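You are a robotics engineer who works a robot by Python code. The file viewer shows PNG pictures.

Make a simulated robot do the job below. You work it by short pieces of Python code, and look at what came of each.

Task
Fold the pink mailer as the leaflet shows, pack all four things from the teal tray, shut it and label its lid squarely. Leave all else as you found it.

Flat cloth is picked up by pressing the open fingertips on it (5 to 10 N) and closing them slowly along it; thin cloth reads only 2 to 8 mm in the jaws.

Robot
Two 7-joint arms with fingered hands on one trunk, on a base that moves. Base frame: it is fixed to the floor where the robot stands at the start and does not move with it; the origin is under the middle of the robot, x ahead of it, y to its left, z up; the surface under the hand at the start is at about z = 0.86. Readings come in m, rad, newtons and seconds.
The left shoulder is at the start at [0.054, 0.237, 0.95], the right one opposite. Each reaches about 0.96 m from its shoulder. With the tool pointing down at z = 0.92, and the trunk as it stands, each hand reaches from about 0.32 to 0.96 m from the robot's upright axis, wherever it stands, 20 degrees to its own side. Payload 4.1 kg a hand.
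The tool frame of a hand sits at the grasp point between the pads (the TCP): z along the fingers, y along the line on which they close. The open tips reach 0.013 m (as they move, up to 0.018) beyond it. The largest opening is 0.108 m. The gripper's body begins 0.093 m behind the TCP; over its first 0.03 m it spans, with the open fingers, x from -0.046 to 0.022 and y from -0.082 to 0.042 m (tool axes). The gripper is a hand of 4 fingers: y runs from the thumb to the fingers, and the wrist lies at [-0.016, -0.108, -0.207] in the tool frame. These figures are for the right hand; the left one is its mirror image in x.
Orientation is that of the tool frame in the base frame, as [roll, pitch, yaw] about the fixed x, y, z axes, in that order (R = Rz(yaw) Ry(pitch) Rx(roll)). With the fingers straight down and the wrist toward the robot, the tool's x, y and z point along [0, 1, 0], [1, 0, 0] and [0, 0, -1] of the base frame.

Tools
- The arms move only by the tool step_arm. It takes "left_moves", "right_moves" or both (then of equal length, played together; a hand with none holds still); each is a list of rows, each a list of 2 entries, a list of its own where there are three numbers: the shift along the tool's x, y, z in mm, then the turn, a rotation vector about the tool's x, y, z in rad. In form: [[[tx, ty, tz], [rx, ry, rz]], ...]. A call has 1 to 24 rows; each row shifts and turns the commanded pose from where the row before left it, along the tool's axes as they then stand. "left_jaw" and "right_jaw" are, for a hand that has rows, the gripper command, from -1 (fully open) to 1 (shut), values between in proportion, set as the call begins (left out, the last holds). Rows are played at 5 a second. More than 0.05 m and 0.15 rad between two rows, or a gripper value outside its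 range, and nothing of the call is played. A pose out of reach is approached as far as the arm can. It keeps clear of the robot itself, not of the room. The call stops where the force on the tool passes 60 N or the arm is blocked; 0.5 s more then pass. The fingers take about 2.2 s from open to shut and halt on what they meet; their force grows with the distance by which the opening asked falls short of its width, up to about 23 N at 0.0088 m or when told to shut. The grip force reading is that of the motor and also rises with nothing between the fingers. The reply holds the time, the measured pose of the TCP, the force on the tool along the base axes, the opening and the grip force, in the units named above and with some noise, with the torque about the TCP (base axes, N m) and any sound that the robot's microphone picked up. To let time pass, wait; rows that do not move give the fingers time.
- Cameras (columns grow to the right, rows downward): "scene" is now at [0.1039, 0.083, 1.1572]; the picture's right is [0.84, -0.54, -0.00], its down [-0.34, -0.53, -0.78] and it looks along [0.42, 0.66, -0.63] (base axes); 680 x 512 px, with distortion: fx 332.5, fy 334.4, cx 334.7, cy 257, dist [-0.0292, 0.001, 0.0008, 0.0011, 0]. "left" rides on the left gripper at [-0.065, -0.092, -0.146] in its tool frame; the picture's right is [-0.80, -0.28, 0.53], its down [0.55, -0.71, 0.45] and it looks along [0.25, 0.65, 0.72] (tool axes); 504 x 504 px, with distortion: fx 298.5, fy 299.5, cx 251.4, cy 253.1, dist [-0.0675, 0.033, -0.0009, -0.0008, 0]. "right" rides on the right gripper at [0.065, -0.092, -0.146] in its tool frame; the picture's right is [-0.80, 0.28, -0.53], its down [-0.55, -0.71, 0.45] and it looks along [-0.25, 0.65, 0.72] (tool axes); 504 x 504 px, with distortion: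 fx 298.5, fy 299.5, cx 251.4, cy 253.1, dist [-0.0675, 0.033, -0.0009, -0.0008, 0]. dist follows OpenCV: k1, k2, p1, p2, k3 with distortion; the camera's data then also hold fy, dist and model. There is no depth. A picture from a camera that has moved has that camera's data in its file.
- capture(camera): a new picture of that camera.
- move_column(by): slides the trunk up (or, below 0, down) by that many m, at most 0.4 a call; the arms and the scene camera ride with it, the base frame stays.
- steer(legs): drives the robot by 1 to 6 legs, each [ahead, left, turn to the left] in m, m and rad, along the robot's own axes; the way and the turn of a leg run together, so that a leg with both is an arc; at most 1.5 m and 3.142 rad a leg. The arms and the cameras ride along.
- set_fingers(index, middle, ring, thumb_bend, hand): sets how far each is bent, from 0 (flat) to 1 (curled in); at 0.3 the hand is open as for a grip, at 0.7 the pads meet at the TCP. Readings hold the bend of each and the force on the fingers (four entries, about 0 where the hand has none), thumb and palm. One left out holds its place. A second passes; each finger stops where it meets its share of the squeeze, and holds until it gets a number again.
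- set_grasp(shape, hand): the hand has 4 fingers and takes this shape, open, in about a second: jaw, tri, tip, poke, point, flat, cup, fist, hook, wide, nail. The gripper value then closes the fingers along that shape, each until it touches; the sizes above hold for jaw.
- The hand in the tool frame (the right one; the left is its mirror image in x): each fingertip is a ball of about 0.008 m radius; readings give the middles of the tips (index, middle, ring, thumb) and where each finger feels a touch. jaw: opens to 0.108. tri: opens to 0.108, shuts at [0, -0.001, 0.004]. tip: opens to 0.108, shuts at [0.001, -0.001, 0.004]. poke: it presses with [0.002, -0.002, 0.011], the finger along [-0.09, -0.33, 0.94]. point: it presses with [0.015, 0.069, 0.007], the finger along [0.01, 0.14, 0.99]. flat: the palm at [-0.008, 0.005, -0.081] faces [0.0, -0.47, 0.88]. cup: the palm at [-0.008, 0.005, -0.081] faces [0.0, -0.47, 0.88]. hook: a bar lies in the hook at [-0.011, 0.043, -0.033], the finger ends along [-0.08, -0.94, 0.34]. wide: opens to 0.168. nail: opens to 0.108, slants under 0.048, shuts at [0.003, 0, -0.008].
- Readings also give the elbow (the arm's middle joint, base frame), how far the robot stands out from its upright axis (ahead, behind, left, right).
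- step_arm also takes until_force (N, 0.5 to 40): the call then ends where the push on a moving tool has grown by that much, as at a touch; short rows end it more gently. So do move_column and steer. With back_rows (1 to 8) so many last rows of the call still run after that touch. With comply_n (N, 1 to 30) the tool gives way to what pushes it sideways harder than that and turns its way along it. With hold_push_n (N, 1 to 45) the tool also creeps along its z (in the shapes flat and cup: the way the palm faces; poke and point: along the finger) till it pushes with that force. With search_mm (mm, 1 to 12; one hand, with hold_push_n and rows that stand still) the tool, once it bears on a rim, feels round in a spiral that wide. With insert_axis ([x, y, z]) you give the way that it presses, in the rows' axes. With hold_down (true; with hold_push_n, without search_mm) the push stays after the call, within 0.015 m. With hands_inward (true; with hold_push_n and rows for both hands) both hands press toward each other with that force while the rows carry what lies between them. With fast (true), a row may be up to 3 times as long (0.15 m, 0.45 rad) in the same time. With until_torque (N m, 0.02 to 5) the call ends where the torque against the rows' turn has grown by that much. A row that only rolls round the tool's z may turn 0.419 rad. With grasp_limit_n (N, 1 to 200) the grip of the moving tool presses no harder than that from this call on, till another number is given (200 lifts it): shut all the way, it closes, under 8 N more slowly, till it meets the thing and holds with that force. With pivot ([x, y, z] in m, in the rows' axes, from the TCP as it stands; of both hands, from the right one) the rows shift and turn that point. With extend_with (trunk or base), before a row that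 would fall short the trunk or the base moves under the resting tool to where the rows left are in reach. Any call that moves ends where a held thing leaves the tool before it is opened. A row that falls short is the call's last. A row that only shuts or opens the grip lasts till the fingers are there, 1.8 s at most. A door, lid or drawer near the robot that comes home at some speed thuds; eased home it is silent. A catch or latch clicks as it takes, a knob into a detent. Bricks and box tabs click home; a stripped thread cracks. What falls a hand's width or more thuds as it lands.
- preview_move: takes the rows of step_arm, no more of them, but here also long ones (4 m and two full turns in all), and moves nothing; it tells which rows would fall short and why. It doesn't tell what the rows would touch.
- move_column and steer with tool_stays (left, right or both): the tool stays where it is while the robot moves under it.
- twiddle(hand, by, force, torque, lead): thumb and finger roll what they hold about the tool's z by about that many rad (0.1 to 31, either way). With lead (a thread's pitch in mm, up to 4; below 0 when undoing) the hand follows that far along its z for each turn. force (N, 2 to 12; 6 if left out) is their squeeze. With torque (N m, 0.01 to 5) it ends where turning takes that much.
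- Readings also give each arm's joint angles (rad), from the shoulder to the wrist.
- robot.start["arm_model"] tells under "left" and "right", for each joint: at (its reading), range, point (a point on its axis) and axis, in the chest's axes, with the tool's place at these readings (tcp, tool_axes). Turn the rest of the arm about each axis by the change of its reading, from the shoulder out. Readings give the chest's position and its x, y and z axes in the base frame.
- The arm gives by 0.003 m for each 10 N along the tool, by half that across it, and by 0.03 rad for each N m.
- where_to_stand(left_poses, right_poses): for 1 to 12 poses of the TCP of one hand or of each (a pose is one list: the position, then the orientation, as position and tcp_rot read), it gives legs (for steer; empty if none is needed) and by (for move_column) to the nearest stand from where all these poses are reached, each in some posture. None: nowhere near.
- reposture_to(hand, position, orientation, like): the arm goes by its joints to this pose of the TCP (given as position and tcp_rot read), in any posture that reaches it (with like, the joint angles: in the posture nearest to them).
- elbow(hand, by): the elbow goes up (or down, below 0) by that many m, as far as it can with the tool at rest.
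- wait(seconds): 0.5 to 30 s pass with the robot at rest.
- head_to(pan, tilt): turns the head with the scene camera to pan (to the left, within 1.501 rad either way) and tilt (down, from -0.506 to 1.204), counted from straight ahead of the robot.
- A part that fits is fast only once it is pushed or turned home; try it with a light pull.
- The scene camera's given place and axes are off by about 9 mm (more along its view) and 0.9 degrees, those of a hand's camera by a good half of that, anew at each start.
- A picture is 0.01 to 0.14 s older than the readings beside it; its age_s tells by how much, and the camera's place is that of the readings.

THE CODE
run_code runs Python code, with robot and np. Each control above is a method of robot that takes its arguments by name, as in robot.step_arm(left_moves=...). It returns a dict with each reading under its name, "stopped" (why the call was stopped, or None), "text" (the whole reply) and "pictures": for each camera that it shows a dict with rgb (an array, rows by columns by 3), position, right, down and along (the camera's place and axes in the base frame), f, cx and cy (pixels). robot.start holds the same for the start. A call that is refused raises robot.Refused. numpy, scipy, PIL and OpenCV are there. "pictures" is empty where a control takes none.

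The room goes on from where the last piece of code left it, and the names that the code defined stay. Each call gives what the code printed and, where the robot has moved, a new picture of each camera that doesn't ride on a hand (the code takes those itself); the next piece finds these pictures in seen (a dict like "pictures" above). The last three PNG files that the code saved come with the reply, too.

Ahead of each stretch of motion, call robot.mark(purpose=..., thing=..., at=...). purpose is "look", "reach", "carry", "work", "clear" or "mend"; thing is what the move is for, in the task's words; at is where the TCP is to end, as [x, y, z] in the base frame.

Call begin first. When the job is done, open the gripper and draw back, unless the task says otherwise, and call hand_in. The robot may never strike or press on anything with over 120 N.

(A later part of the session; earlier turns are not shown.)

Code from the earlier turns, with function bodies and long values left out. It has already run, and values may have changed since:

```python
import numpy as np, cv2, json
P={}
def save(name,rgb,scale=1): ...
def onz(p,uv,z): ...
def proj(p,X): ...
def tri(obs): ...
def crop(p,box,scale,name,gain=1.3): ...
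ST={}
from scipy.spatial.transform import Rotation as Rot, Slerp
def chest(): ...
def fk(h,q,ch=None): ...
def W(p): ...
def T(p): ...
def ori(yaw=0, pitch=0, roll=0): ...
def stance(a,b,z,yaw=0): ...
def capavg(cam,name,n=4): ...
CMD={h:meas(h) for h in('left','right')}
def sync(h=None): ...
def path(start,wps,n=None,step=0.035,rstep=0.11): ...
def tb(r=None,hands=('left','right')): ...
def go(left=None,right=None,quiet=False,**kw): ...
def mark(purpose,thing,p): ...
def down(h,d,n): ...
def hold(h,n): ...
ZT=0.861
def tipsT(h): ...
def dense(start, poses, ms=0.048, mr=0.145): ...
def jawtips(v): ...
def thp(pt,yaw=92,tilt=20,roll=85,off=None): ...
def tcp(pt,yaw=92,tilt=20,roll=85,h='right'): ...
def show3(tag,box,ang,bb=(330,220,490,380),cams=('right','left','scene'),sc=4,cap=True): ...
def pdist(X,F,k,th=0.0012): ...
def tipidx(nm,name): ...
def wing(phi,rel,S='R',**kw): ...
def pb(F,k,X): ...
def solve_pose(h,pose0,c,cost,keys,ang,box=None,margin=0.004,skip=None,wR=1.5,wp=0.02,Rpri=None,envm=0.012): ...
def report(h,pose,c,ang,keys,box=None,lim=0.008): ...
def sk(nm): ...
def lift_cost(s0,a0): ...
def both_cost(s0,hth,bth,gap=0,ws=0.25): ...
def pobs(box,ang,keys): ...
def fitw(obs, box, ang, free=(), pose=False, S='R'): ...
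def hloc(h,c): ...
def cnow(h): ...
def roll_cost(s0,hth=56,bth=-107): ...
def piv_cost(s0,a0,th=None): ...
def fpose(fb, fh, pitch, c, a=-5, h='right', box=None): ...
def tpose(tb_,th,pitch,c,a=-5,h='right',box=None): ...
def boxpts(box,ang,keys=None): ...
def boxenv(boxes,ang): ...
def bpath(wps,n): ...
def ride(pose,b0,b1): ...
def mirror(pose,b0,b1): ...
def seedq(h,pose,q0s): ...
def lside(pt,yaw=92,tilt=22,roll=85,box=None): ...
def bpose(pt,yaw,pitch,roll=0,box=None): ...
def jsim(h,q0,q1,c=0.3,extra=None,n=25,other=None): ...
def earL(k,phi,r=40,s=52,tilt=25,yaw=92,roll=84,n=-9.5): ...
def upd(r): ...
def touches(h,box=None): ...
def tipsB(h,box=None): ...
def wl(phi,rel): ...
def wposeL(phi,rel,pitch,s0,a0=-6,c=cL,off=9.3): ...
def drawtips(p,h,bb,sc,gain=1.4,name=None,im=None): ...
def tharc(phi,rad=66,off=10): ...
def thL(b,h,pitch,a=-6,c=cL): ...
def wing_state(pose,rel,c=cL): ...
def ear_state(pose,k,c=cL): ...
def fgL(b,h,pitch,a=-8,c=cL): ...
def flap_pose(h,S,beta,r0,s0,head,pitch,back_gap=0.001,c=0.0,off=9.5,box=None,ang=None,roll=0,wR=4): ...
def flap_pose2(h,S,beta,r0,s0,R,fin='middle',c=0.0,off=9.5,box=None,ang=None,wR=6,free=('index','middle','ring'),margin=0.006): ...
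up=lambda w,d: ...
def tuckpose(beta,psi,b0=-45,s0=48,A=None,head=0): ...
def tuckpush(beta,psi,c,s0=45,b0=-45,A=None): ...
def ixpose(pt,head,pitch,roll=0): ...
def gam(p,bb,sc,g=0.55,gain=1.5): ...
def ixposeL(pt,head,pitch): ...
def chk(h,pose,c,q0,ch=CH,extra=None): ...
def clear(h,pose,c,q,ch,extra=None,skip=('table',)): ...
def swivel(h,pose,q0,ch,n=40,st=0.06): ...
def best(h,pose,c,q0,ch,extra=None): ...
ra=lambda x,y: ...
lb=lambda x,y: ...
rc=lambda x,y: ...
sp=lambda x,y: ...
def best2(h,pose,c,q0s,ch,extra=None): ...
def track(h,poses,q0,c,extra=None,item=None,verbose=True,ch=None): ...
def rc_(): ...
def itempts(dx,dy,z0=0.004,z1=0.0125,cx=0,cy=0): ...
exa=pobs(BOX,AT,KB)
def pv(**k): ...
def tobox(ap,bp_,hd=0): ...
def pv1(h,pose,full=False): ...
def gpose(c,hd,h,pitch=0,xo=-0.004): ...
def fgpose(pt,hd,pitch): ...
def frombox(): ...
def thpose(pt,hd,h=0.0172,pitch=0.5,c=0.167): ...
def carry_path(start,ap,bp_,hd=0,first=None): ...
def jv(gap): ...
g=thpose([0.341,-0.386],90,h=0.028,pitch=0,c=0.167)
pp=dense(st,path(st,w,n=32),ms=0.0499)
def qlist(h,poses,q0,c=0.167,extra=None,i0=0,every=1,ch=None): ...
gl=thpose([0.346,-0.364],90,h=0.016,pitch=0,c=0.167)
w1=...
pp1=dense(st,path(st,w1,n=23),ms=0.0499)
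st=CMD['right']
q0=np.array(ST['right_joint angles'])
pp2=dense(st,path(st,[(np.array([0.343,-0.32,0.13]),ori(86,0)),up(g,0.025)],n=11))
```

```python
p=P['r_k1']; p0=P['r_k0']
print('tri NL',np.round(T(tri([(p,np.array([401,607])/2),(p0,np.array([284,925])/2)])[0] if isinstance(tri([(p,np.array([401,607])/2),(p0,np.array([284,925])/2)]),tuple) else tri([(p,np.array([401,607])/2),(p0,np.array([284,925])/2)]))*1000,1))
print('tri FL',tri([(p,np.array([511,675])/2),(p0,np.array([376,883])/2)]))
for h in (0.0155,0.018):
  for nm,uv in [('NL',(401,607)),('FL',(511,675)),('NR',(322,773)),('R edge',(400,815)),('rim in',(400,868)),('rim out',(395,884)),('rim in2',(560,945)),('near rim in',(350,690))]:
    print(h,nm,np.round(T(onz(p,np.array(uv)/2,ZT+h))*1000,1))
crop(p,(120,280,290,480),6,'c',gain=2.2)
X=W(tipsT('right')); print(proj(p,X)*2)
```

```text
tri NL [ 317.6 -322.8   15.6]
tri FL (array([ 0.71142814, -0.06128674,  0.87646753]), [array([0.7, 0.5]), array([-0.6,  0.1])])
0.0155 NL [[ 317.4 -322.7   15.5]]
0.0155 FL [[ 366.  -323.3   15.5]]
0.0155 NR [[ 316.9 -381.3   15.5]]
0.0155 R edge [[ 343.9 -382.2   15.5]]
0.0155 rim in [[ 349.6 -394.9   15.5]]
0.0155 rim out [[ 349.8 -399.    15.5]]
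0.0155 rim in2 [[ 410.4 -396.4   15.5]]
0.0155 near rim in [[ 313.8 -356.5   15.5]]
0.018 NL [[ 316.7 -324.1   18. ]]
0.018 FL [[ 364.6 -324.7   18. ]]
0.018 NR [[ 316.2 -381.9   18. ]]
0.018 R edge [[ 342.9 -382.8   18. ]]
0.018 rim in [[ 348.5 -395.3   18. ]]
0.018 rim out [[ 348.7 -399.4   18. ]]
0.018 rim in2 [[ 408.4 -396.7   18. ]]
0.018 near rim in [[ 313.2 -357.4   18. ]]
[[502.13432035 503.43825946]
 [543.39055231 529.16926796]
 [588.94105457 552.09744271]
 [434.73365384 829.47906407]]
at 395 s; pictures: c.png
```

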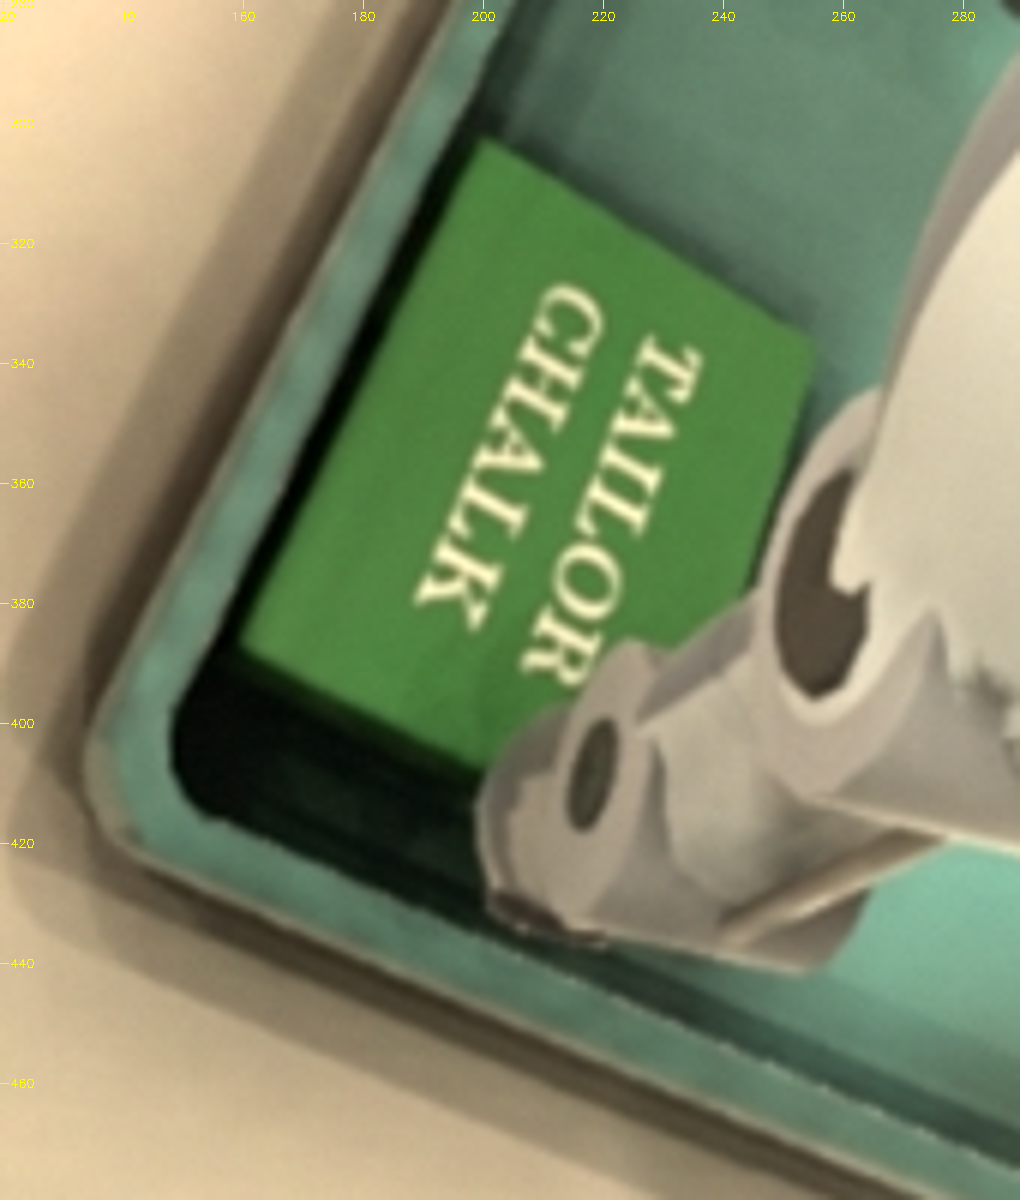

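```python
p,R=CMD['right']
r=go(right=path((p,R),[(p+[0.001,-0.001,-0.023],R)],n=3))
print(np.round(tipsT('right')*1000,1).tolist())
r=go(right=down('right',0.012,4),until_force=2)
print(np.round(tipsT('right')*1000,1).tolist(),ST['right_touch'],rc_())
```

```text
t 395.8 stopped None ["right joints allow a turn about the tool's z of: [0.698, -0.698]"]
   right [ 338.2 -336.6   30.3] err [ 2.  -2.   0.3] [ 0.2 -0.3 -0.4] F [ 0.1 -0.  -0.1] M [-0.03  0.04  0.01] gap 0.0902 ff [0.0, 0.1, 0.0, 0.0, 0.0, 0.0] q [0.87, 0.89, -1.25, 1.04, 2.17, -1.0, -1.64]
[[330.3, -285.1, 25.0], [348.4, -284.2, 25.4], [366.5, -284.6, 29.9], [343.9, -388.6, 27.4]]
t 397.3 stopped stopped in row 4 (right hand): the force on the tool changed by as much as was asked; the commanded pose now lies on the row's line, as far along as the tool got ["right joints allow a turn about the tool's z of: [0.698, -0.524]", "stopped in row 4 (right hand): the force on the tool changed by as much as was asked; the commanded pose now lies on the row's line, as far along as the tool got"]
   right [ 337.7 -337.4   23.4] err [ 1.6 -2.8  5.4] [ 0.1 -0.3 -0.3] F [-0.3  0.9 -0.2] M [-0.03  0.03  0.02] gap 0.0868 ff [0.0, 0.0, 0.1, 0.1, 0.7, 0.0] q [0.86, 0.88, -1.24, 1.01, 2.16, -1.0, -1.66]
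[[329.9, -285.9, 18.1], [348.0, -285.0, 18.5], [366.0, -285.4, 22.9], [343.1, -388.5, 21.7]] [None, None, None, [-0.003, -0.0565, 0.0059]] {'leaflet': (51, 'forearm')}
at 397 s; pictures: scene
```

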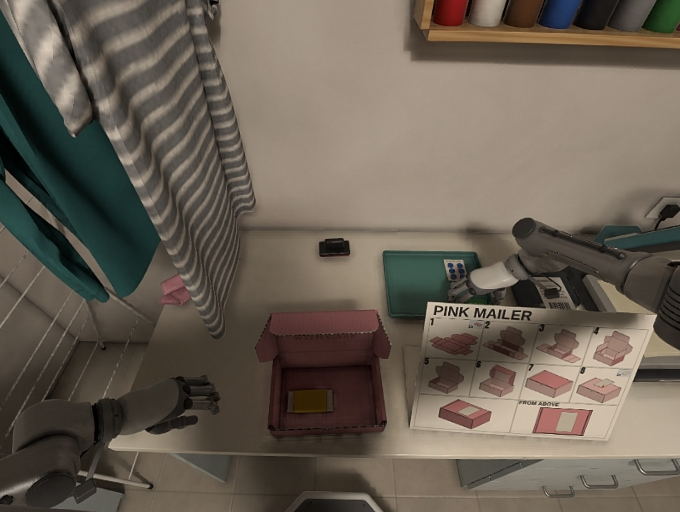

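```python
p,R=CMD['right']
mark('work','tailor chalk (slide it off the rim)',p+[0.003,0.02,-0.007])
Rn=R@Rot.from_rotvec(np.radians([-1.5,0,0])).as_matrix()
r=go(right=path((p,R),[(p+[0.003,0.020,-0.003],Rn)],n=6),hold_push_n=2.5)
print(np.round(tipsT('right')*1000,1).tolist(),ST['right_touch'],rc_())
capavg('right','r_k2',3)
save('r_k2',P['r_k2']['rgb'],2)
```

```text
t 398.9 stopped None ["right joints allow a turn about the tool's z of: [0.698, -0.524]"]
   right [ 339.5 -317.1   16.1] err [-1.3  0.3 -4.3] [-0.1  0.3 -0. ] F [-0.4 -0.4  2. ] M [-0.08  0.04 -0.01] gap 0.0911 ff [0.1, 0.1, 0.0, 0.1, 1.6, 0.0] q [0.85, 0.84, -1.22, 0.99, 2.16, -1.01, -1.66]
[[331.6, -265.4, 12.1], [349.7, -264.5, 12.4], [367.8, -265.1, 16.7], [345.6, -369.1, 11.6]] [None, None, None, [-0.0032, -0.058, 0.0104]] {'leaflet': (43, 'elbow')}
at 399 s; pictures: scene, r_k2.png
```

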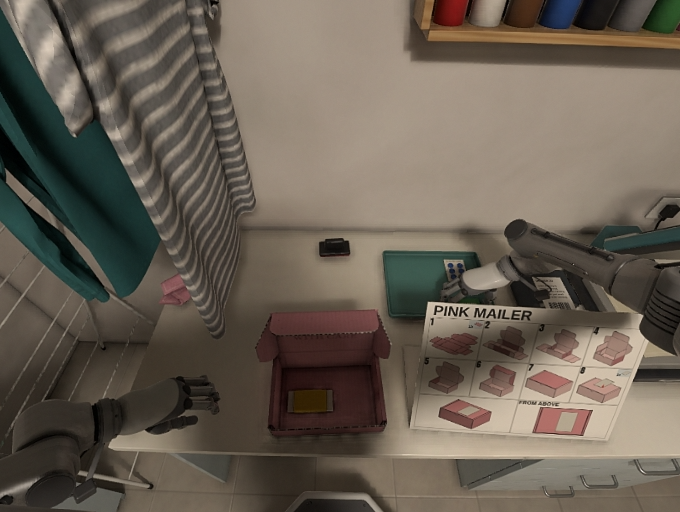

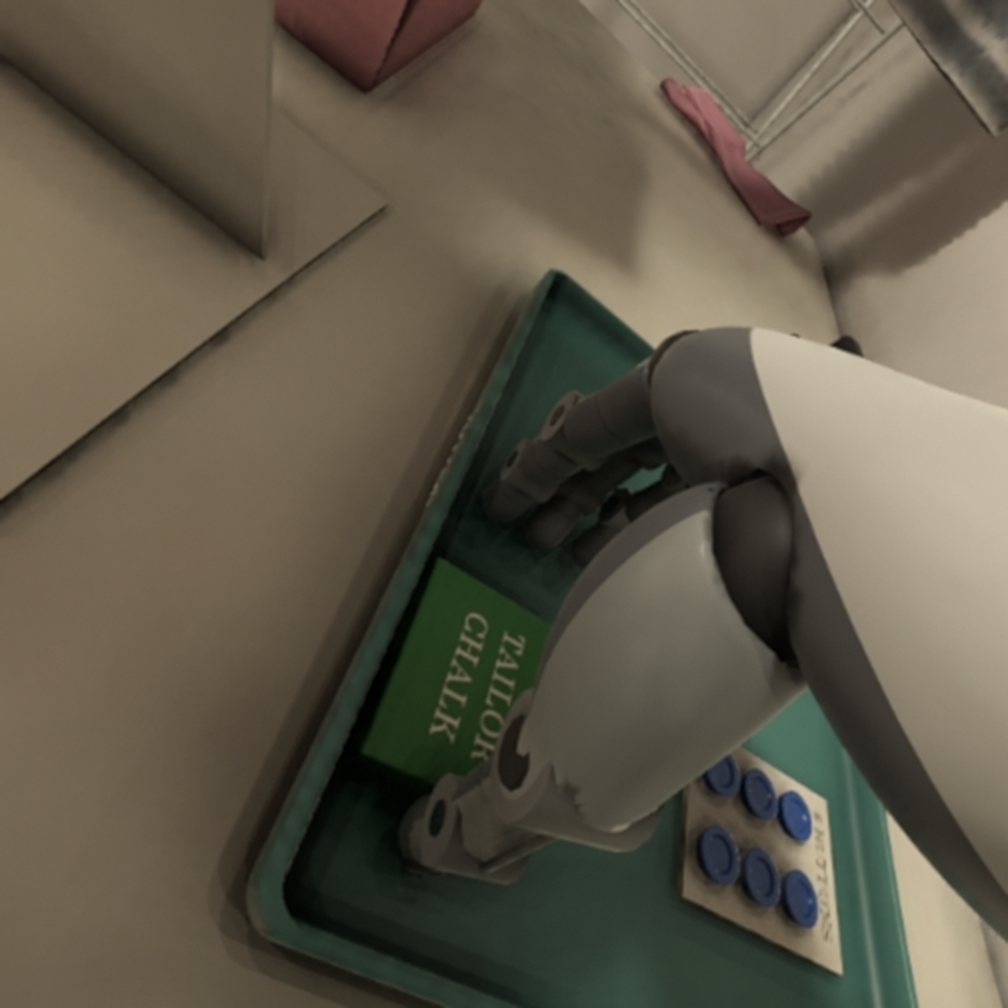

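```python
p=P['r_k2']
for nm,uv in [('NL',(441,557)),('L edge',(550,623)),('NR',(360,753)),('R edge',(436,784)),('near rim in',(400,632))]:
    print(nm,np.round(T(onz(p,np.array(uv)/2,ZT+0.0155))*1000,1))
for nm,uv in [('card NR',(682,898)),('card FR',(842,974)),('card FL',(827,803))]:
    print(nm,np.round(T(onz(p,np.array(uv)/2,ZT+0.0048))*1000,1))
for uv in [(722,775),(759,793),(795,815),(719,853),(761,875),(801,898)]:
    print('button',np.round(T(onz(p,np.array(uv)/2,ZT+0.0078))*1000,1))
crop(p,(325,360,440,495),8,'c',gain=1.8)
st=(CMD['right'][0]+[-0.003,0,0.03],CMD['right'][1]); q0=np.array(ST['right_joint angles'])
def wk(ap,bp_): return [(np.array([0.343,-0.305,0.13]),ori(84,0)),(np.array([0.35,-0.21,0.22]),ori(46,-3)),(np.array([0.32,-0.08,0.262]),ori(13,-6))]+tobox(ap,bp_)[1:]
cp=dense(st,path(st,wk(0,-50),n=28),ms=0.0499); print(len(cp))
Q=track('right',cp,q0,0.44,extra=exa,item=itempts(0.05,0.06,0,0.0125))
```

```text
NL [[ 318.6 -302.1   15.5]]
L edge [[ 360.7 -300.7   15.5]]
NR [[ 319.5 -362.7   15.5]]
R edge [[ 340.6 -361.    15.5]]
near rim in [[ 316.4 -330.2   15.5]]
card NR [[ 438.4 -355.4    4.8]]
card FR [[ 519.6 -353.9    4.8]]
card FL [[ 520.1 -294.3    4.8]]
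button [[ 451.5 -311.1    7.8]]
button [[ 472.1 -309.5    7.8]]
button [[ 493.5 -309.5    7.8]]
button [[ 451.2 -337.9    7.8]]
button [[ 472.7 -337.6    7.8]]
button [[ 494.5 -338.     7.8]]
30
  n 30 margin 0.07@22 q [ 1.06  0.46 -2.13  2.14  0.09 -1.57  2.32] elbow [ 0.13 -0.3   0.4 ] 
     table 49@29 index | leaflet 56@29 elbow | body 33@24 wrist2 | lid 20@29 ring | tuck 20@22 ring | dustR 24@29 palm | back 26@29 ring | outR 29@29 ring | topR 22@29 ring | inR 22@29 ring | front 28@28 thumb | item:lid 53@29  | item:tuck 24@19  | item:dustR 50@28  | item:back 49@29  | item:outR 40@29  | item:topR 35@28  | item:inR 34@29  | item:front 41@27
at 399 s; pictures: c.png
```

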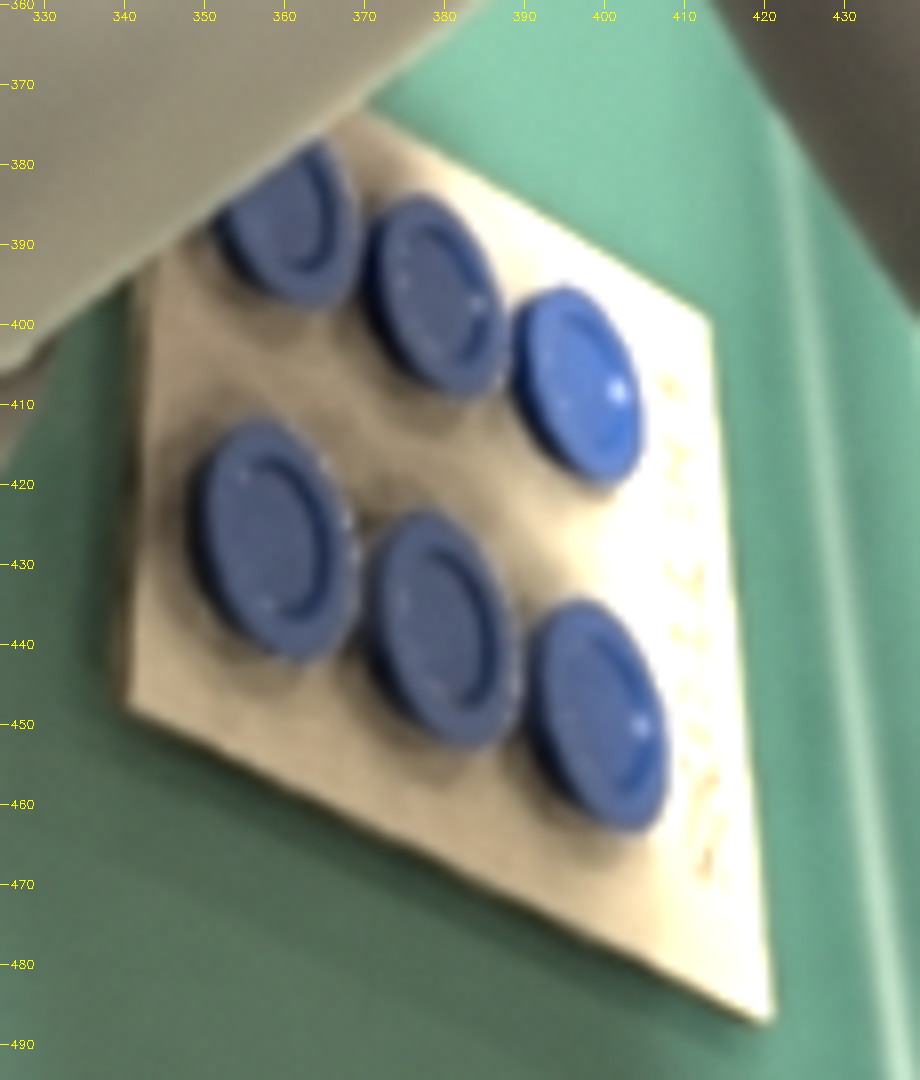

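```python
p,R=CMD['right']
mark('reach','tailor chalk',p)
r=go(right=path((p,R),[(p+[-0.0015,0,0],R)],n=3),right_jaw=jv(0.068),grasp_limit_n=8)
r=go(right=hold('right',4),right_jaw=1,grasp_limit_n=5,hold_push_n=2)
print(np.round(tipsT('right')*1000,1).tolist(), ST['right_touch'], ST['right_grasp_force'])
mark('carry','tailor chalk',bpose((0,-50,16),0,0)[0])
r=go(right=path(CMD['right'],[(CMD['right'][0]+[0.003,0,0.03],CMD['right'][1])],n=4))
print(np.round(tipsT('right')*1000,1).tolist(), ST['right_touch'], ST['right_grasp_force'])
capavg('right','r_k3',1)
save('r_k3',P['r_k3']['rgb'],2)
```

```text
t 400.8 stopped None ["right joints allow a turn about the tool's z of: [0.698, -0.524]"]
   right [ 339.4 -316.4   17. ] err [1.4 0.7 0.9] [-0.1 -0.1  0.1] F [0.1 0.6 3. ] M [-0.11  0.04 -0.04] gap 0.0694 ff [0.0, 0.0, 0.0, 0.1, 2.4, 0.0] q [0.85, 0.84, -1.22, 1.0, 2.16, -1.0, -1.65]
t 402.6 stopped None ["right joints allow a turn about the tool's z of: [0.698, -0.524]"]
   right [ 338.7 -317.3   15.3] err [ 0.8 -0.2 -0.8] [-0.1  0.   0.1] F [-0.2 -0.3  0.2] M [-0.01  0.03  0.  ] gap 0.0546 ff [2.3, 1.7, 1.2, 0.0, 5.4, 0.0] q [0.85, 0.84, -1.22, 1.0, 2.16, -1.01, -1.66]
[[329.1, -285.6, 10.9], [349.0, -284.2, 11.3], [367.1, -284.9, 16.4], [342.4, -357.8, 10.4]] [[0.0084, 0.0266, 0.0037], [-0.01, 0.0278, 0.0034], [-0.0276, 0.0267, 0.0024], [-0.0044, -0.0322, 0.0028]] 4.9
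t 403.9 stopped None ["right joints allow a turn about the tool's z of: [0.698, -1.396]"]
   right [ 340.4 -317.    46.7] err [-1.4  0.3  1.4] [ 0.2 -0.   0. ] F [-0.6 -0.5 -0.2] M [-0.03 -0.02  0.02] gap 0.0552 ff [2.7, 1.5, 0.7, 0.0, 5.0, 0.1] q [0.87, 0.91, -1.22, 1.11, 2.15, -1.0, -1.58]
[[332.6, -284.7, 43.8], [350.6, -283.9, 42.8], [368.7, -284.6, 47.9], [344.0, -357.4, 41.7]] [[0.0082, 0.026, 0.004], [-0.0098, 0.0269, 0.0036], [-0.0274, 0.0271, 0.0031], [-0.0037, -0.0332, 0.0029]] 4.5
at 404 s; pictures: scene, r_k3.png
```

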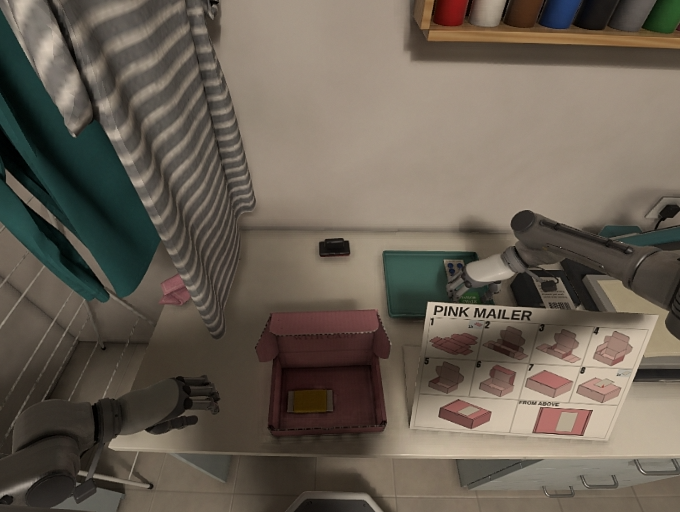

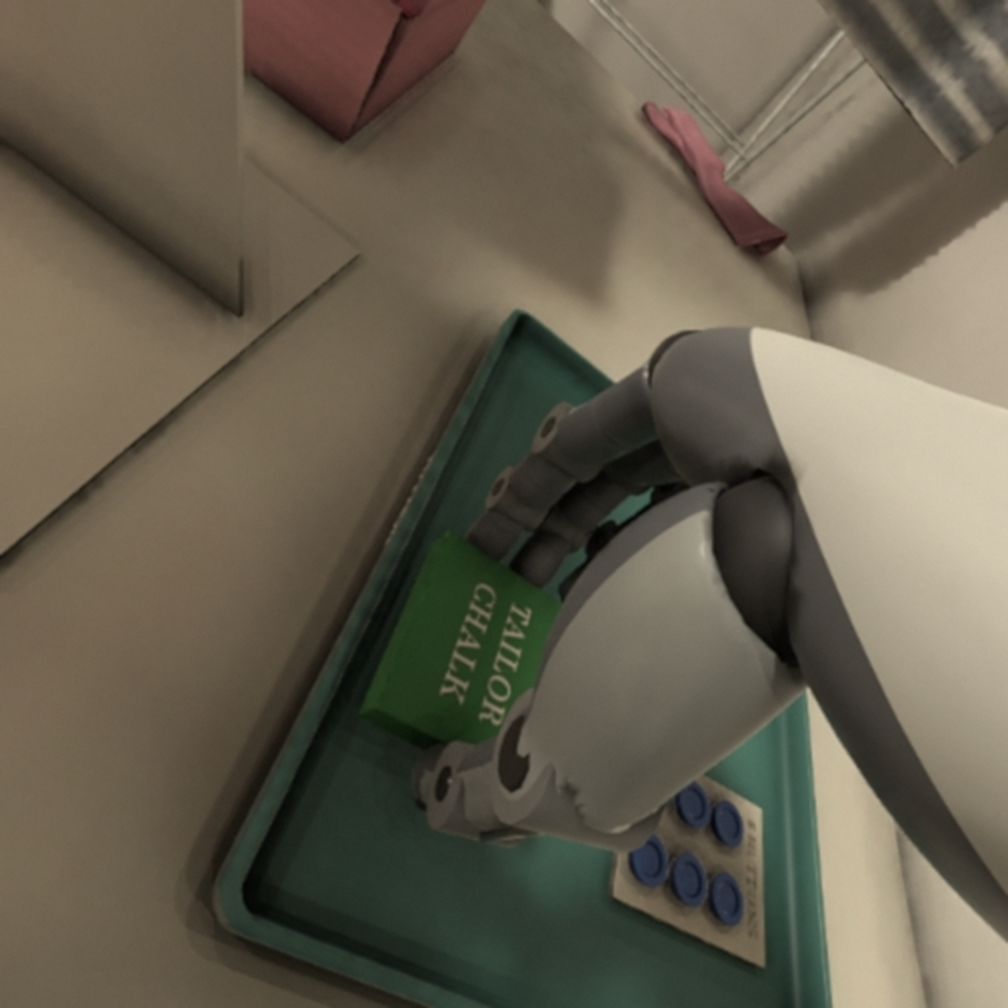

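```python
st=CMD['right']; q0=np.array(ST['right_joint angles'])
cp=dense(st,path(st,wk(0,-45),n=28),ms=0.0499); print(len(cp))
fin=path(cp[-1],[bpose((1,-45,15),0,0)],n=4)
Q=track('right',cp+fin,q0,0.44,extra=exa,item=itempts(0.05,0.06,0,0.0125))
Q=qlist('right',cp+fin,q0,c=0.44,extra=exa,i0=26)
```

```text
30
  n 34 margin 0.07@22 q [ 0.92  0.44 -2.08  1.99  0.01 -1.51  2.24] elbow [ 0.1  -0.31  0.35] 
     table 3@33 index | leaflet 51@32 elbow | body 32@24 wrist2 | lid 17@31 ring | tuck 20@22 ring | dustR 28@32 palm | back 14@33 ring | outR 32@33 palm | topR 27@33 palm | inR 27@33 palm | front 27@33 thumb | item:lid 53@29  | item:tuck 24@19  | item:dustR 55@28  | item:back 42@33  | item:outR 45@33  | item:topR 40@28  | item:inR 39@33  | item:front 41@27 
26 [0.078 0.011 0.124] [ 1.19  0.44 -2.08  2.34  0.31 -1.65  2.39] [ 0.16 -0.28  0.44] {'body': (54, 'wrist2'), 'lid': (44, 'ring'), 'tuck': (26, 'palm'), 'dustR': (45, 'palm'), 'outR': (59, 'ring'), 'topR': (54, 'ring'), 'inR': (54, 'ring'), 'front': (44, 'thumb')}
27 [0.09  0.005 0.103] [ 1.16  0.45 -2.12  2.27  0.21 -1.62  2.36] [ 0.15 -0.29  0.43] {'body': (60, 'wrist2'), 'lid': (33, 'ring'), 'tuck': (39, 'palm'), 'dustR': (34, 'palm'), 'back': (52, 'middle'), 'outR': (43, 'ring'), 'topR': (37, 'ring'), 'inR': (37, 'ring'), 'front': (31, 'thumb')}
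28 [0.097 0.003 0.082] [ 1.11  0.45 -2.13  2.2   0.15 -1.6   2.34] [ 0.14 -0.3   0.41] {'leaflet': (63, 'elbow'), 'body': (62, 'wrist2'), 'lid': (25, 'ring'), 'tuck': (55, 'palm'), 'dustR': (31, 'palm'), 'back': (37, 'ring'), 'outR': (35, 'ring'), 'topR': (28, 'ring'), 'inR': (28, 'ring'), 'front': (28, 'thumb')}
29 [0.102 0.003 0.062] [ 1.06  0.44 -2.13  2.14  0.1  -1.58  2.32] [ 0.14 -0.3   0.4 ] {'leaflet': (55, 'elbow'), 'body': (62, 'wrist2'), 'lid': (20, 'ring'), 'tuck': (69, 'flange'), 'dustR': (29, 'palm'), 'back': (26, 'ring'), 'outR': (34, 'ring'), 'topR': (27, 'ring'), 'inR': (27, 'ring'), 'front': (30, 'thumb')}
30 [0.102 0.003 0.052] [ 1.03  0.45 -2.12  2.11  0.08 -1.57  2.3 ] [ 0.13 -0.3   0.39] {'leaflet': (54, 'elbow'), 'body': (61, 'wrist2'), 'lid': (19, 'ring'), 'dustR': (29, 'palm'), 'back': (23, 'ring'), 'outR': (34, 'ring'), 'topR': (27, 'ring'), 'inR': (27, 'ring'), 'front': (29, 'thumb')}
31 [0.102 0.003 0.039] [ 0.99  0.44 -2.11  2.07  0.06 -1.55  2.28] [ 0.12 -0.31  0.37] {'leaflet': (52, 'elbow'), 'body': (61, 'wrist2'), 'lid': (17, 'ring'), 'dustR': (28, 'palm'), 'back': (18, 'ring'), 'outR': (34, 'ring'), 'topR': (28, 'ring'), 'inR': (27, 'ring'), 'front': (28, 'thumb')}
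32 [0.103 0.003 0.025] [ 0.95  0.44 -2.1   2.02  0.03 -1.53  2.26] [ 0.11 -0.31  0.36] {'leaflet': (51, 'elbow'), 'body': (60, 'wrist2'), 'lid': (17, 'ring'), 'dustR': (28, 'palm'), 'back': (16, 'ring'), 'outR': (34, 'ring'), 'topR': (27, 'ring'), 'inR': (27, 'ring'), 'front': (28, 'thumb')}
33 [0.103 0.003 0.015] [ 0.92  0.44 -2.08  1.99  0.01 -1.51  2.24] [ 0.1  -0.31  0.35] {'leaflet': (52, 'elbow'), 'body': (59, 'wrist2'), 'lid': (21, 'ring'), 'dustR': (28, 'palm'), 'back': (14, 'ring'), 'outR': (32, 'palm'), 'topR': (27, 'palm'), 'inR': (27, 'palm'), 'front': (27, 'thumb')}
at 404 s; pictures: none, as the robot has not moved
```

```python
w=wk(-3,-45)
c1=dense(st,path(st,w[:4],n=17),ms=0.0499); c2=dense(c1[-1],path(c1[-1],w[4:]+[bpose((-2,-45,23),0,0)],n=15),ms=0.0499)
print(len(c1),len(c2))
Q=track('right',c1+c2,q0,0.44,extra=exa,item=itempts(0.05,0.06,0,0.0125))
r=go(right=c1)
ok=(not r['stopped']) and ST['right_finger_gap']>0.05
print(ST['right_touch'],rc_())
if ok:
    r=go(right=c2); print(ST['right_touch'],rc_())
    if not r['stopped'] and ST['right_finger_gap']>0.05:
        r=go(right=down('right',0.011,4),until_force=1.5)
        print(np.round(tipsB('right'),1).tolist())
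        sync('right')
capavg('right','r_k4',2)
save('r_k4',P['r_k4']['rgb'],2)
```

```text
19 15
  n 34 margin 0.07@25 q [ 1.    0.42 -2.15  2.03  0.06 -1.52  2.33] elbow [ 0.12 -0.3   0.37] 
     table 10@33 index | leaflet 49@33 elbow | body 35@27 wrist2 | lid 20@32 ring | tuck 19@25 ring | dustR 29@33 palm | back 18@33 ring | outR 34@32 ring | topR 27@31 ring | inR 27@32 ring | front 25@33 thumb | item:lid 56@31  | item:tuck 26@22  | item:dustR 56@30  | item:back 46@33  | item:outR 45@32  | item:topR 40@30  | item:inR 39@32  | item:front 40@30 
t 408.4 stopped None ["right joints allow a turn about the tool's z of: [0.873, -4.887]"]
   right [189.9  57.1 302.4] err [-0.1  2.1  4.4] [ 0.3 -0.1  0. ] F [ 0.2  0.3 -0.5] M [ 0.01 -0.01 -0.01] gap 0.0545 ff [2.5, 1.6, 0.7, 0.1, 4.7, 0.0] q [1.35, 0.54, -1.41, 2.29, 1.0, -1.75, 2.16]
[[0.0078, 0.0253, 0.0038], [-0.0092, 0.0267, 0.0039], [-0.0271, 0.0271, 0.0031], [-0.0042, -0.033, 0.0031]] {'lid': (69, 'middle'), 'tuck': (55, 'thumb')}
t 411.9 stopped None ["right joints allow a turn about the tool's z of: [1.047, -6.283]"]
   right [99.4  4.2 24.9] err [-0.5  1.5  1.9] [ 0.1 -0.1  0.1] F [ 0.5 -0.6  0. ] M [ 0.01 -0.    0.  ] gap 0.0551 ff [2.4, 1.6, 0.5, 0.1, 4.6, 0.1] q [1.05, 0.4, -2.21, 2.04, 0.07, -1.52, 2.39]
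[[0.0093, 0.0268, 0.0041], [-0.0101, 0.0272, 0.0038], [-0.0275, 0.0279, 0.0044], [-0.0044, -0.0329, 0.0036]] {'leaflet': (48, 'elbow'), 'body': (64, 'wrist2'), 'lid': (18, 'ring'), 'dustR': (30, 'palm')}
t 413.3 stopped stopped in row 4 (right hand): the force on the tool changed by as much as was asked; the commanded pose now lies on the row's line, as far along as the tool got ["right joints allow a turn about the tool's z of: [1.047, -6.283]", "stopped in row 4 (right hand): the force on the tool changed by as much as was asked; the commanded pose now lies on the row's line, as far along as the tool got"]
   right [99.6  4.7 15.5] err [-0.3  1.9  3.5] [ 0.1 -0.1  0.1] F [ 0.5 -0.  -0.4] M [-0.   -0.01 -0.02] gap 0.0551 ff [2.3, 1.4, 0.7, 0.0, 4.6, 0.1] q [1.04, 0.4, -2.21, 2.02, 0.06, -1.5, 2.39]
[[29.6, -34.1, 11.5], [31.2, -52.9, 11.6], [32.5, -71.3, 14.2], [-42.7, -46.9, 11.5]]
at 413 s; pictures: scene, r_k4.png
```

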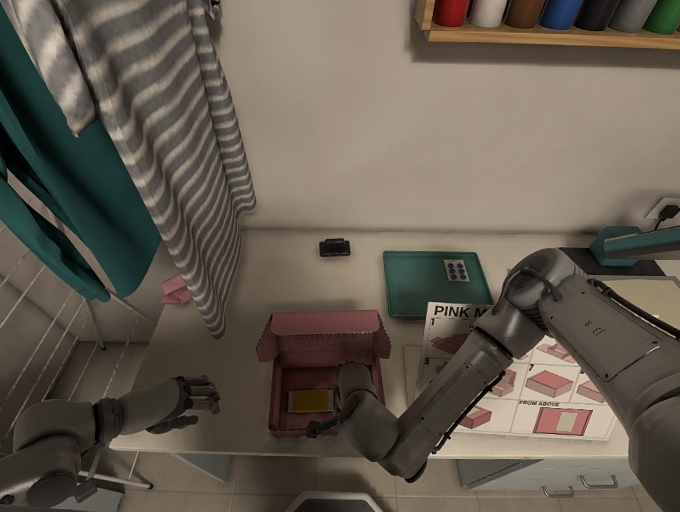

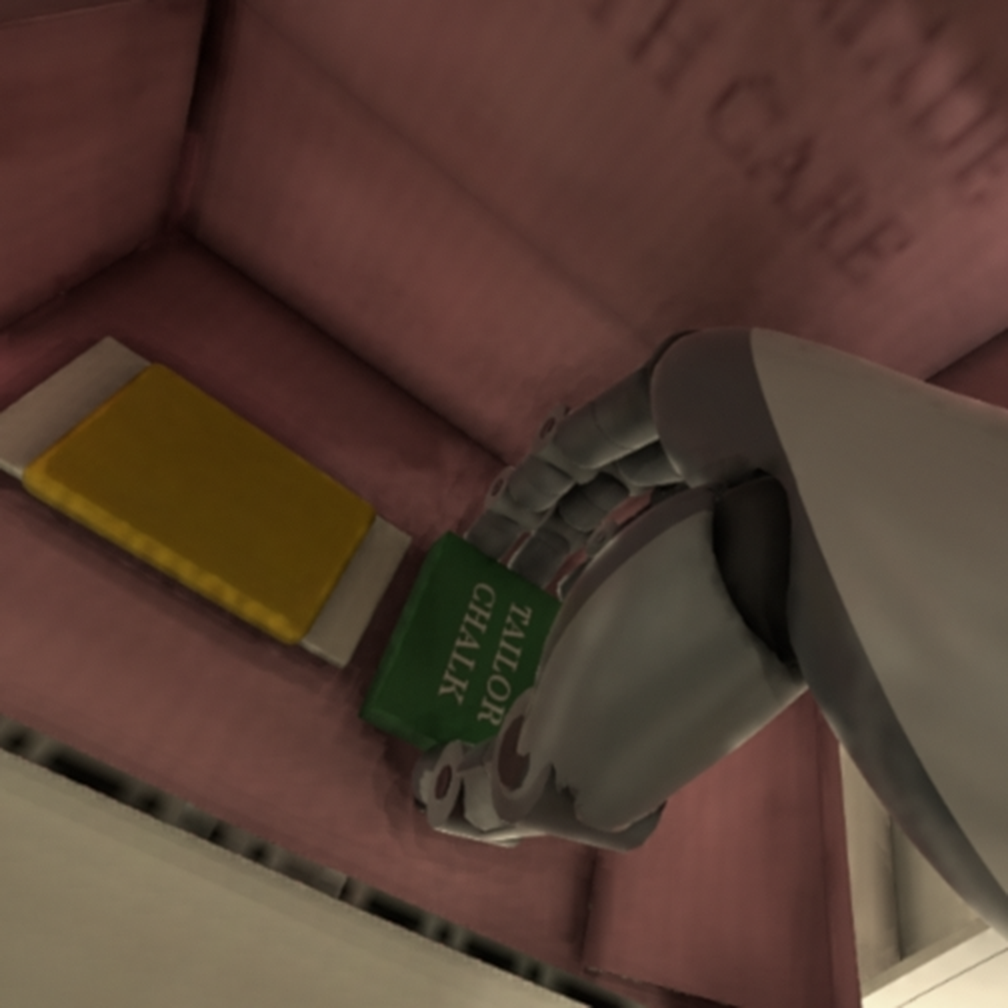

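```python
mark('clear','tailor chalk',CMD['right'][0]+[0,0,0.05])
r=go(right=hold('right',2),right_jaw=jv(0.068),grasp_limit_n=8)
S1=np.array([0.85,0.84,-1.22,1.0,2.16,-1.01,-1.66]); S2=np.array([1.24,0.61,-2.26,1.17,0.15,-0.36,2.24])
cs=T(chest()[0]); print(cs, chest()[0])
for da,db,dz in ((0,0,0),(0.04,0,0),(0.08,0,0),(0.04,-0.05,0),(0,0,-0.05)):
    ch=stance(cs[0]+da,cs[1]+db,chest()[0][2]+dz)
    for hd in (60,75,90,-90):
        g_=gpose([0.471,-0.3235],hd,0.016,0,0)
        print(da,db,dz,hd,best2('right',g_,0.4,[S1,S2],ch,None))
```

```text
t 414.8 stopped None ["right joints allow a turn about the tool's z of: [1.047, -6.283]"]
   right [99.9  3.8 17.8] err [ 0.3 -0.9  2.3] [ 0.1  0.  -0. ] F [ 0.3 -0.7  0.4] M [ 0.04  0.03 -0.01] gap 0.0693 ff [0.0, 0.0, 0.1, 0.0, 0.1, 0.0] q [1.04, 0.4, -2.2, 2.02, 0.06, -1.5, 2.39]
[-0.27941634  0.02634583  0.5691    ] [-0.0186  0.0209  1.4301]
0 0 0 60 out of reach
0 0 0 75 out of reach
0 0 0 90 out of reach
0 0 0 -90 out of reach
0.04 0 0 60 best 93 leaflet/elbow q [ 1.07  0.63 -1.69  0.5   2.73 -0.8  -1.55] elbow [ 0.17 -0.35  0.43]
0.04 0 0 75 out of reach
0.04 0 0 90 out of reach
0.04 0 0 -90 best 84 wall/cam q [ 1.3   0.36 -2.41  0.87  1.67 -1.01  2.52] elbow [ 0.21 -0.25  0.46]
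0.08 0 0 60 best 108 wall/ring q [ 1.08  0.81 -1.75  0.91  2.71 -0.58 -1.48] elbow [ 0.19 -0.41  0.47]
0.08 0 0 75 best 116 wall/wrist2 q [ 1.07  0.7  -1.71  0.64  2.72 -0.89 -1.74] elbow [ 0.21 -0.38  0.44]
0.08 0 0 90 out of reach
0.08 0 0 -90 best 84 wall/cam q [ 1.36  0.46 -2.42  1.16  1.53 -0.99  2.74] elbow [ 0.26 -0.28  0.5 ]
0.04 -0.05 0 60 best 107 leaflet/elbow q [ 1.12  0.65 -1.76  0.72  2.71 -0.63 -1.44] elbow [ 0.18 -0.41  0.45]
0.04 -0.05 0 75 best 60 leaflet/elbow q [ 0.97  0.45 -0.83  0.33  1.83 -1.12 -1.62] elbow [ 0.17 -0.35  0.4 ]
0.04 -0.05 0 90 out of reach
0.04 -0.05 0 -90 best 84 wall/cam q [ 1.32  0.27 -2.44  0.85  1.74 -1.04  2.55] elbow [ 0.21 -0.27  0.46]
0 0 -0.05 60 best 37 leaflet/elbow q [ 1.05  0.54 -1.05  0.33  2.05 -1.01 -1.42] elbow [ 0.14 -0.33  0.38]
0 0 -0.05 75 out of reach
0 0 -0.05 90 out of reach
0 0 -0.05 -90 best 72 leaflet/elbow q [ 1.34  0.32 -2.44  0.71  1.82 -1.07  2.34] elbow [ 0.18 -0.23  0.43]
at 415 s; pictures: scene
```

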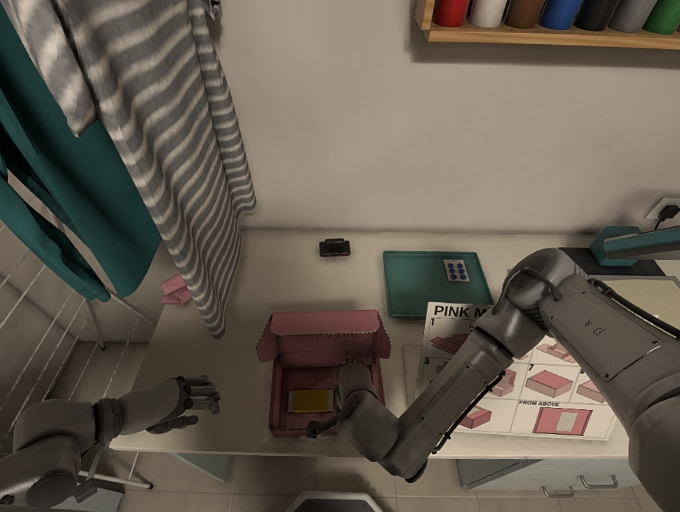

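```python
S3=np.array([1.3,0.36,-2.41,0.87,1.67,-1.01,2.52])
for cen in ([0.471,-0.3235],[0.44,-0.30],[0.43,-0.3235]):
  for hd in (-60,-70,-80,-90):
    for ro in (0,5,10):
        R_=ori(hd,0)@Rot.from_rotvec([0,np.radians(ro),0]).as_matrix()
        g_=(np.r_[cen,0.012],R_)
        b=best2('right',g_,0.4,[S3,S2],chest(),None)
        print(cen,hd,ro,np.round(R_[:,2],2),b)
        if 'out' not in b: break
```

```text
[0.471, -0.3235] -60 0 [ 0.  0. -1.] best 68 leaflet/forearm q [ 1.28  0.44 -2.44  0.95  1.3  -0.75  2.35] elbow [ 0.17 -0.28  0.47]
[0.471, -0.3235] -70 0 [ 0.  0. -1.] best 72 leaflet/forearm q [ 1.26  0.37 -2.44  0.82  1.5  -0.84  2.31] elbow [ 0.17 -0.26  0.45]
[0.471, -0.3235] -80 0 [ 0.  0. -1.] best 56 leaflet/elbow q [ 1.2   0.27 -2.44  0.56  1.73 -0.95  2.22] elbow [ 0.16 -0.22  0.42]
[0.471, -0.3235] -90 0 [ 0.  0. -1.] out of reach
[0.471, -0.3235] -90 5 [ 0.09  0.   -1.  ] best 50 leaflet/elbow q [ 1.19  0.24 -2.44  0.51  1.77 -1.    2.37] elbow [ 0.15 -0.22  0.41]
[0.44, -0.3] -60 0 [ 0.  0. -1.] best 54 leaflet/forearm q [ 1.32  0.48 -2.42  1.15  1.15 -0.82  2.53] elbow [ 0.17 -0.29  0.49]
[0.44, -0.3] -70 0 [ 0.  0. -1.] best 63 leaflet/forearm q [ 1.33  0.42 -2.44  1.07  1.36 -0.87  2.53] elbow [ 0.18 -0.27  0.48]
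[0.44, -0.3] -80 0 [ 0.  0. -1.] best 71 leaflet/forearm q [ 1.31  0.36 -2.44  0.94  1.56 -0.94  2.51] elbow [ 0.18 -0.25  0.47]
[0.44, -0.3] -90 0 [ 0.  0. -1.] best 73 leaflet/elbow q [ 1.27  0.29 -2.41  0.75  1.73 -1.04  2.47] elbow [ 0.17 -0.23  0.45]
[0.43, -0.3235] -60 0 [ 0.  0. -1.] best 48 leaflet/forearm q [ 1.33  0.53 -2.44  1.2   1.1  -0.79  2.57] elbow [ 0.17 -0.31  0.5 ]
[0.43, -0.3235] -70 0 [ 0.  0. -1.] best 58 leaflet/forearm q [ 1.33  0.48 -2.43  1.12  1.29 -0.86  2.57] elbow [ 0.17 -0.29  0.49]
[0.43, -0.3235] -80 0 [ 0.  0. -1.] best 67 leaflet/forearm q [ 1.32  0.42 -2.42  1.02  1.48 -0.93  2.55] elbow [ 0.17 -0.27  0.48]
[0.43, -0.3235] -90 0 [ 0.  0. -1.] best 75 leaflet/forearm q [ 1.29  0.36 -2.43  0.87  1.68 -1.    2.52] elbow [ 0.17 -0.25  0.46]
at 415 s; pictures: none, as the robot has not moved
```

```python
st=CMD['right']; q0=np.array(ST['right_joint angles'])
def cpose(cen,hd,h,ro=2,pitch=0): return (np.r_[cen,h],ori(hd,pitch)@Rot.from_rotvec([0,np.radians(ro),0]).as_matrix())
w1=[bpose((-8,-42,70),0,0),bpose((-20,-30,115),0,-4),(np.array([0.038,0.06,0.20]),ori(-4,-15))]+frombox()[1:3]+[(np.array([0.33,-0.06,0.26]),ori(-22,-10)),(np.array([0.40,-0.19,0.21]),ori(-45,-3))]
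pp1=dense(st,path(st,w1,n=23),ms=0.0499); print(len(pp1))
hv=cpose([0.468,-0.3235],-82,0.06)
pp2=dense(pp1[-1],path(pp1[-1],[(np.array([0.45,-0.295,0.125]),ori(-72,0)),hv],n=9))
pp3=path(hv,[cpose([0.471,-0.3235],-82,0.008)],n=4)
Q=track('right',pp1,q0,0.37,extra=exa)
Q=qlist('right',pp2+pp3,Q[-1],c=0.3,every=2)
print(pv(right=pp1))
```

```text
23
  n 23 margin 0.05@7 q [ 1.23  0.83 -1.57  1.78  0.82 -1.49  2.16] elbow [ 0.14 -0.4   0.52] 
     table 22@0 middle | leaflet 50@0 elbow | body 28@6 wrist2 | lid 20@0 ring | tuck 18@9 index | dustR 31@0 palm | back 20@0 ring | outR 36@0 ring | topR 29@0 ring | inR 29@0 ring | front 19@2 thumb
0 [ 0.406 -0.204  0.204] [ 1.22  0.83 -1.57  1.75  0.82 -1.49  2.17] [ 0.14 -0.4   0.52] {}
2 [ 0.424 -0.244  0.179] [ 1.19  0.81 -1.57  1.61  0.84 -1.48  2.22] [ 0.13 -0.4   0.5 ] {}
4 [ 0.443 -0.283  0.141] [ 1.14  0.74 -1.56  1.39  0.86 -1.47  2.28] [ 0.14 -0.38  0.48] {}
6 [ 0.459 -0.31   0.097] [ 1.09  0.64 -1.56  1.14  0.87 -1.42  2.3 ] [ 0.14 -0.35  0.45] {}
8 [ 0.468 -0.324  0.06 ] [ 1.05  0.53 -1.55  0.9   0.89 -1.34  2.3 ] [ 0.14 -0.32  0.42] {'leaflet': (48, 'elbow')}
10 [ 0.47  -0.324  0.034] [ 1.03  0.45 -1.56  0.75  0.89 -1.28  2.26] [ 0.14 -0.29  0.4 ] {'leaflet': (28, 'elbow')}
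12 [ 0.471 -0.324  0.008] [ 1.01  0.32 -1.58  0.48  0.93 -1.17  2.17] [ 0.13 -0.25  0.38] {'leaflet': (7, 'elbow')}
every row is in reach
True
at 415 s; pictures: scene
```

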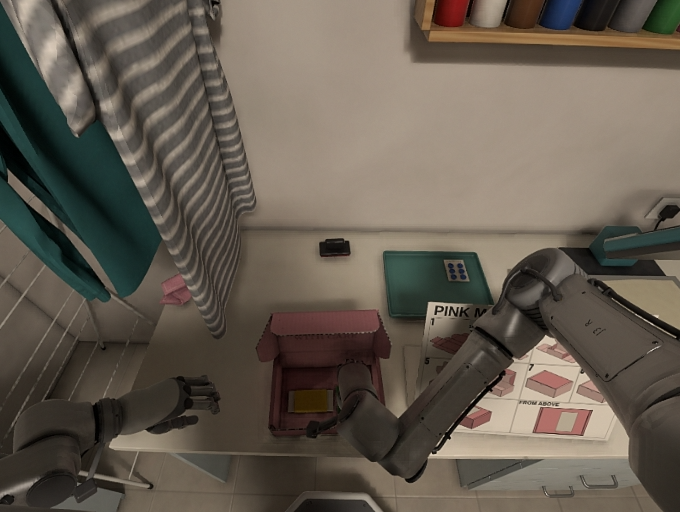

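```python
mark('reach','button card',[0.471,-0.3235,0.008])
r=go(right=pp1)
print(rc_())
r=robot.set_grasp(shape='nail',hand='right'); upd(r); tb(r,('right',))
print(ST['right_fingertips'],ST['right_bend'])
capavg('right','r_b0',3); capavg('scene','s_b0',3)
save('r_b0',P['r_b0']['rgb'],2)
```

```text
t 419.9 stopped None ["right joints allow a turn about the tool's z of: [1.222, -1.745]"]
   right [ 398.2 -191.9  211.8] err [-1.8 -1.9  1.8] [-0.1  0.2  0.1] F [0.4 0.  0. ] M [ 0.05 -0.02  0.  ] gap 0.0693 ff [0.1, 0.0, 0.0, 0.0, 0.1, 0.1] q [1.23, 0.85, -1.56, 1.8, 0.81, -1.49, 2.16]
{}
t 420.8 stopped None []
   right [ 397.3 -190.1  212.3] err [-2.7 -0.1  2.3] [0.  0.1 0.1] F [-0.2 -0.5 -0.1] M [-0.02 -0.01  0.  ] gap 0.1044 ff [0.0, 0.0, 0.0, 0.0, 0.0, 0.0] q [1.23, 0.84, -1.56, 1.8, 0.81, -1.5, 2.16]
[[0.0006, 0.0607, 0.0027], [-0.0104, -0.0049, -0.0491], [-0.0279, -0.0068, -0.0551], [-0.0066, -0.0614, 0.002]] [0.3, 0.92, 0.93, 0.32]
at 421 s; pictures: scene, r_b0.png
```

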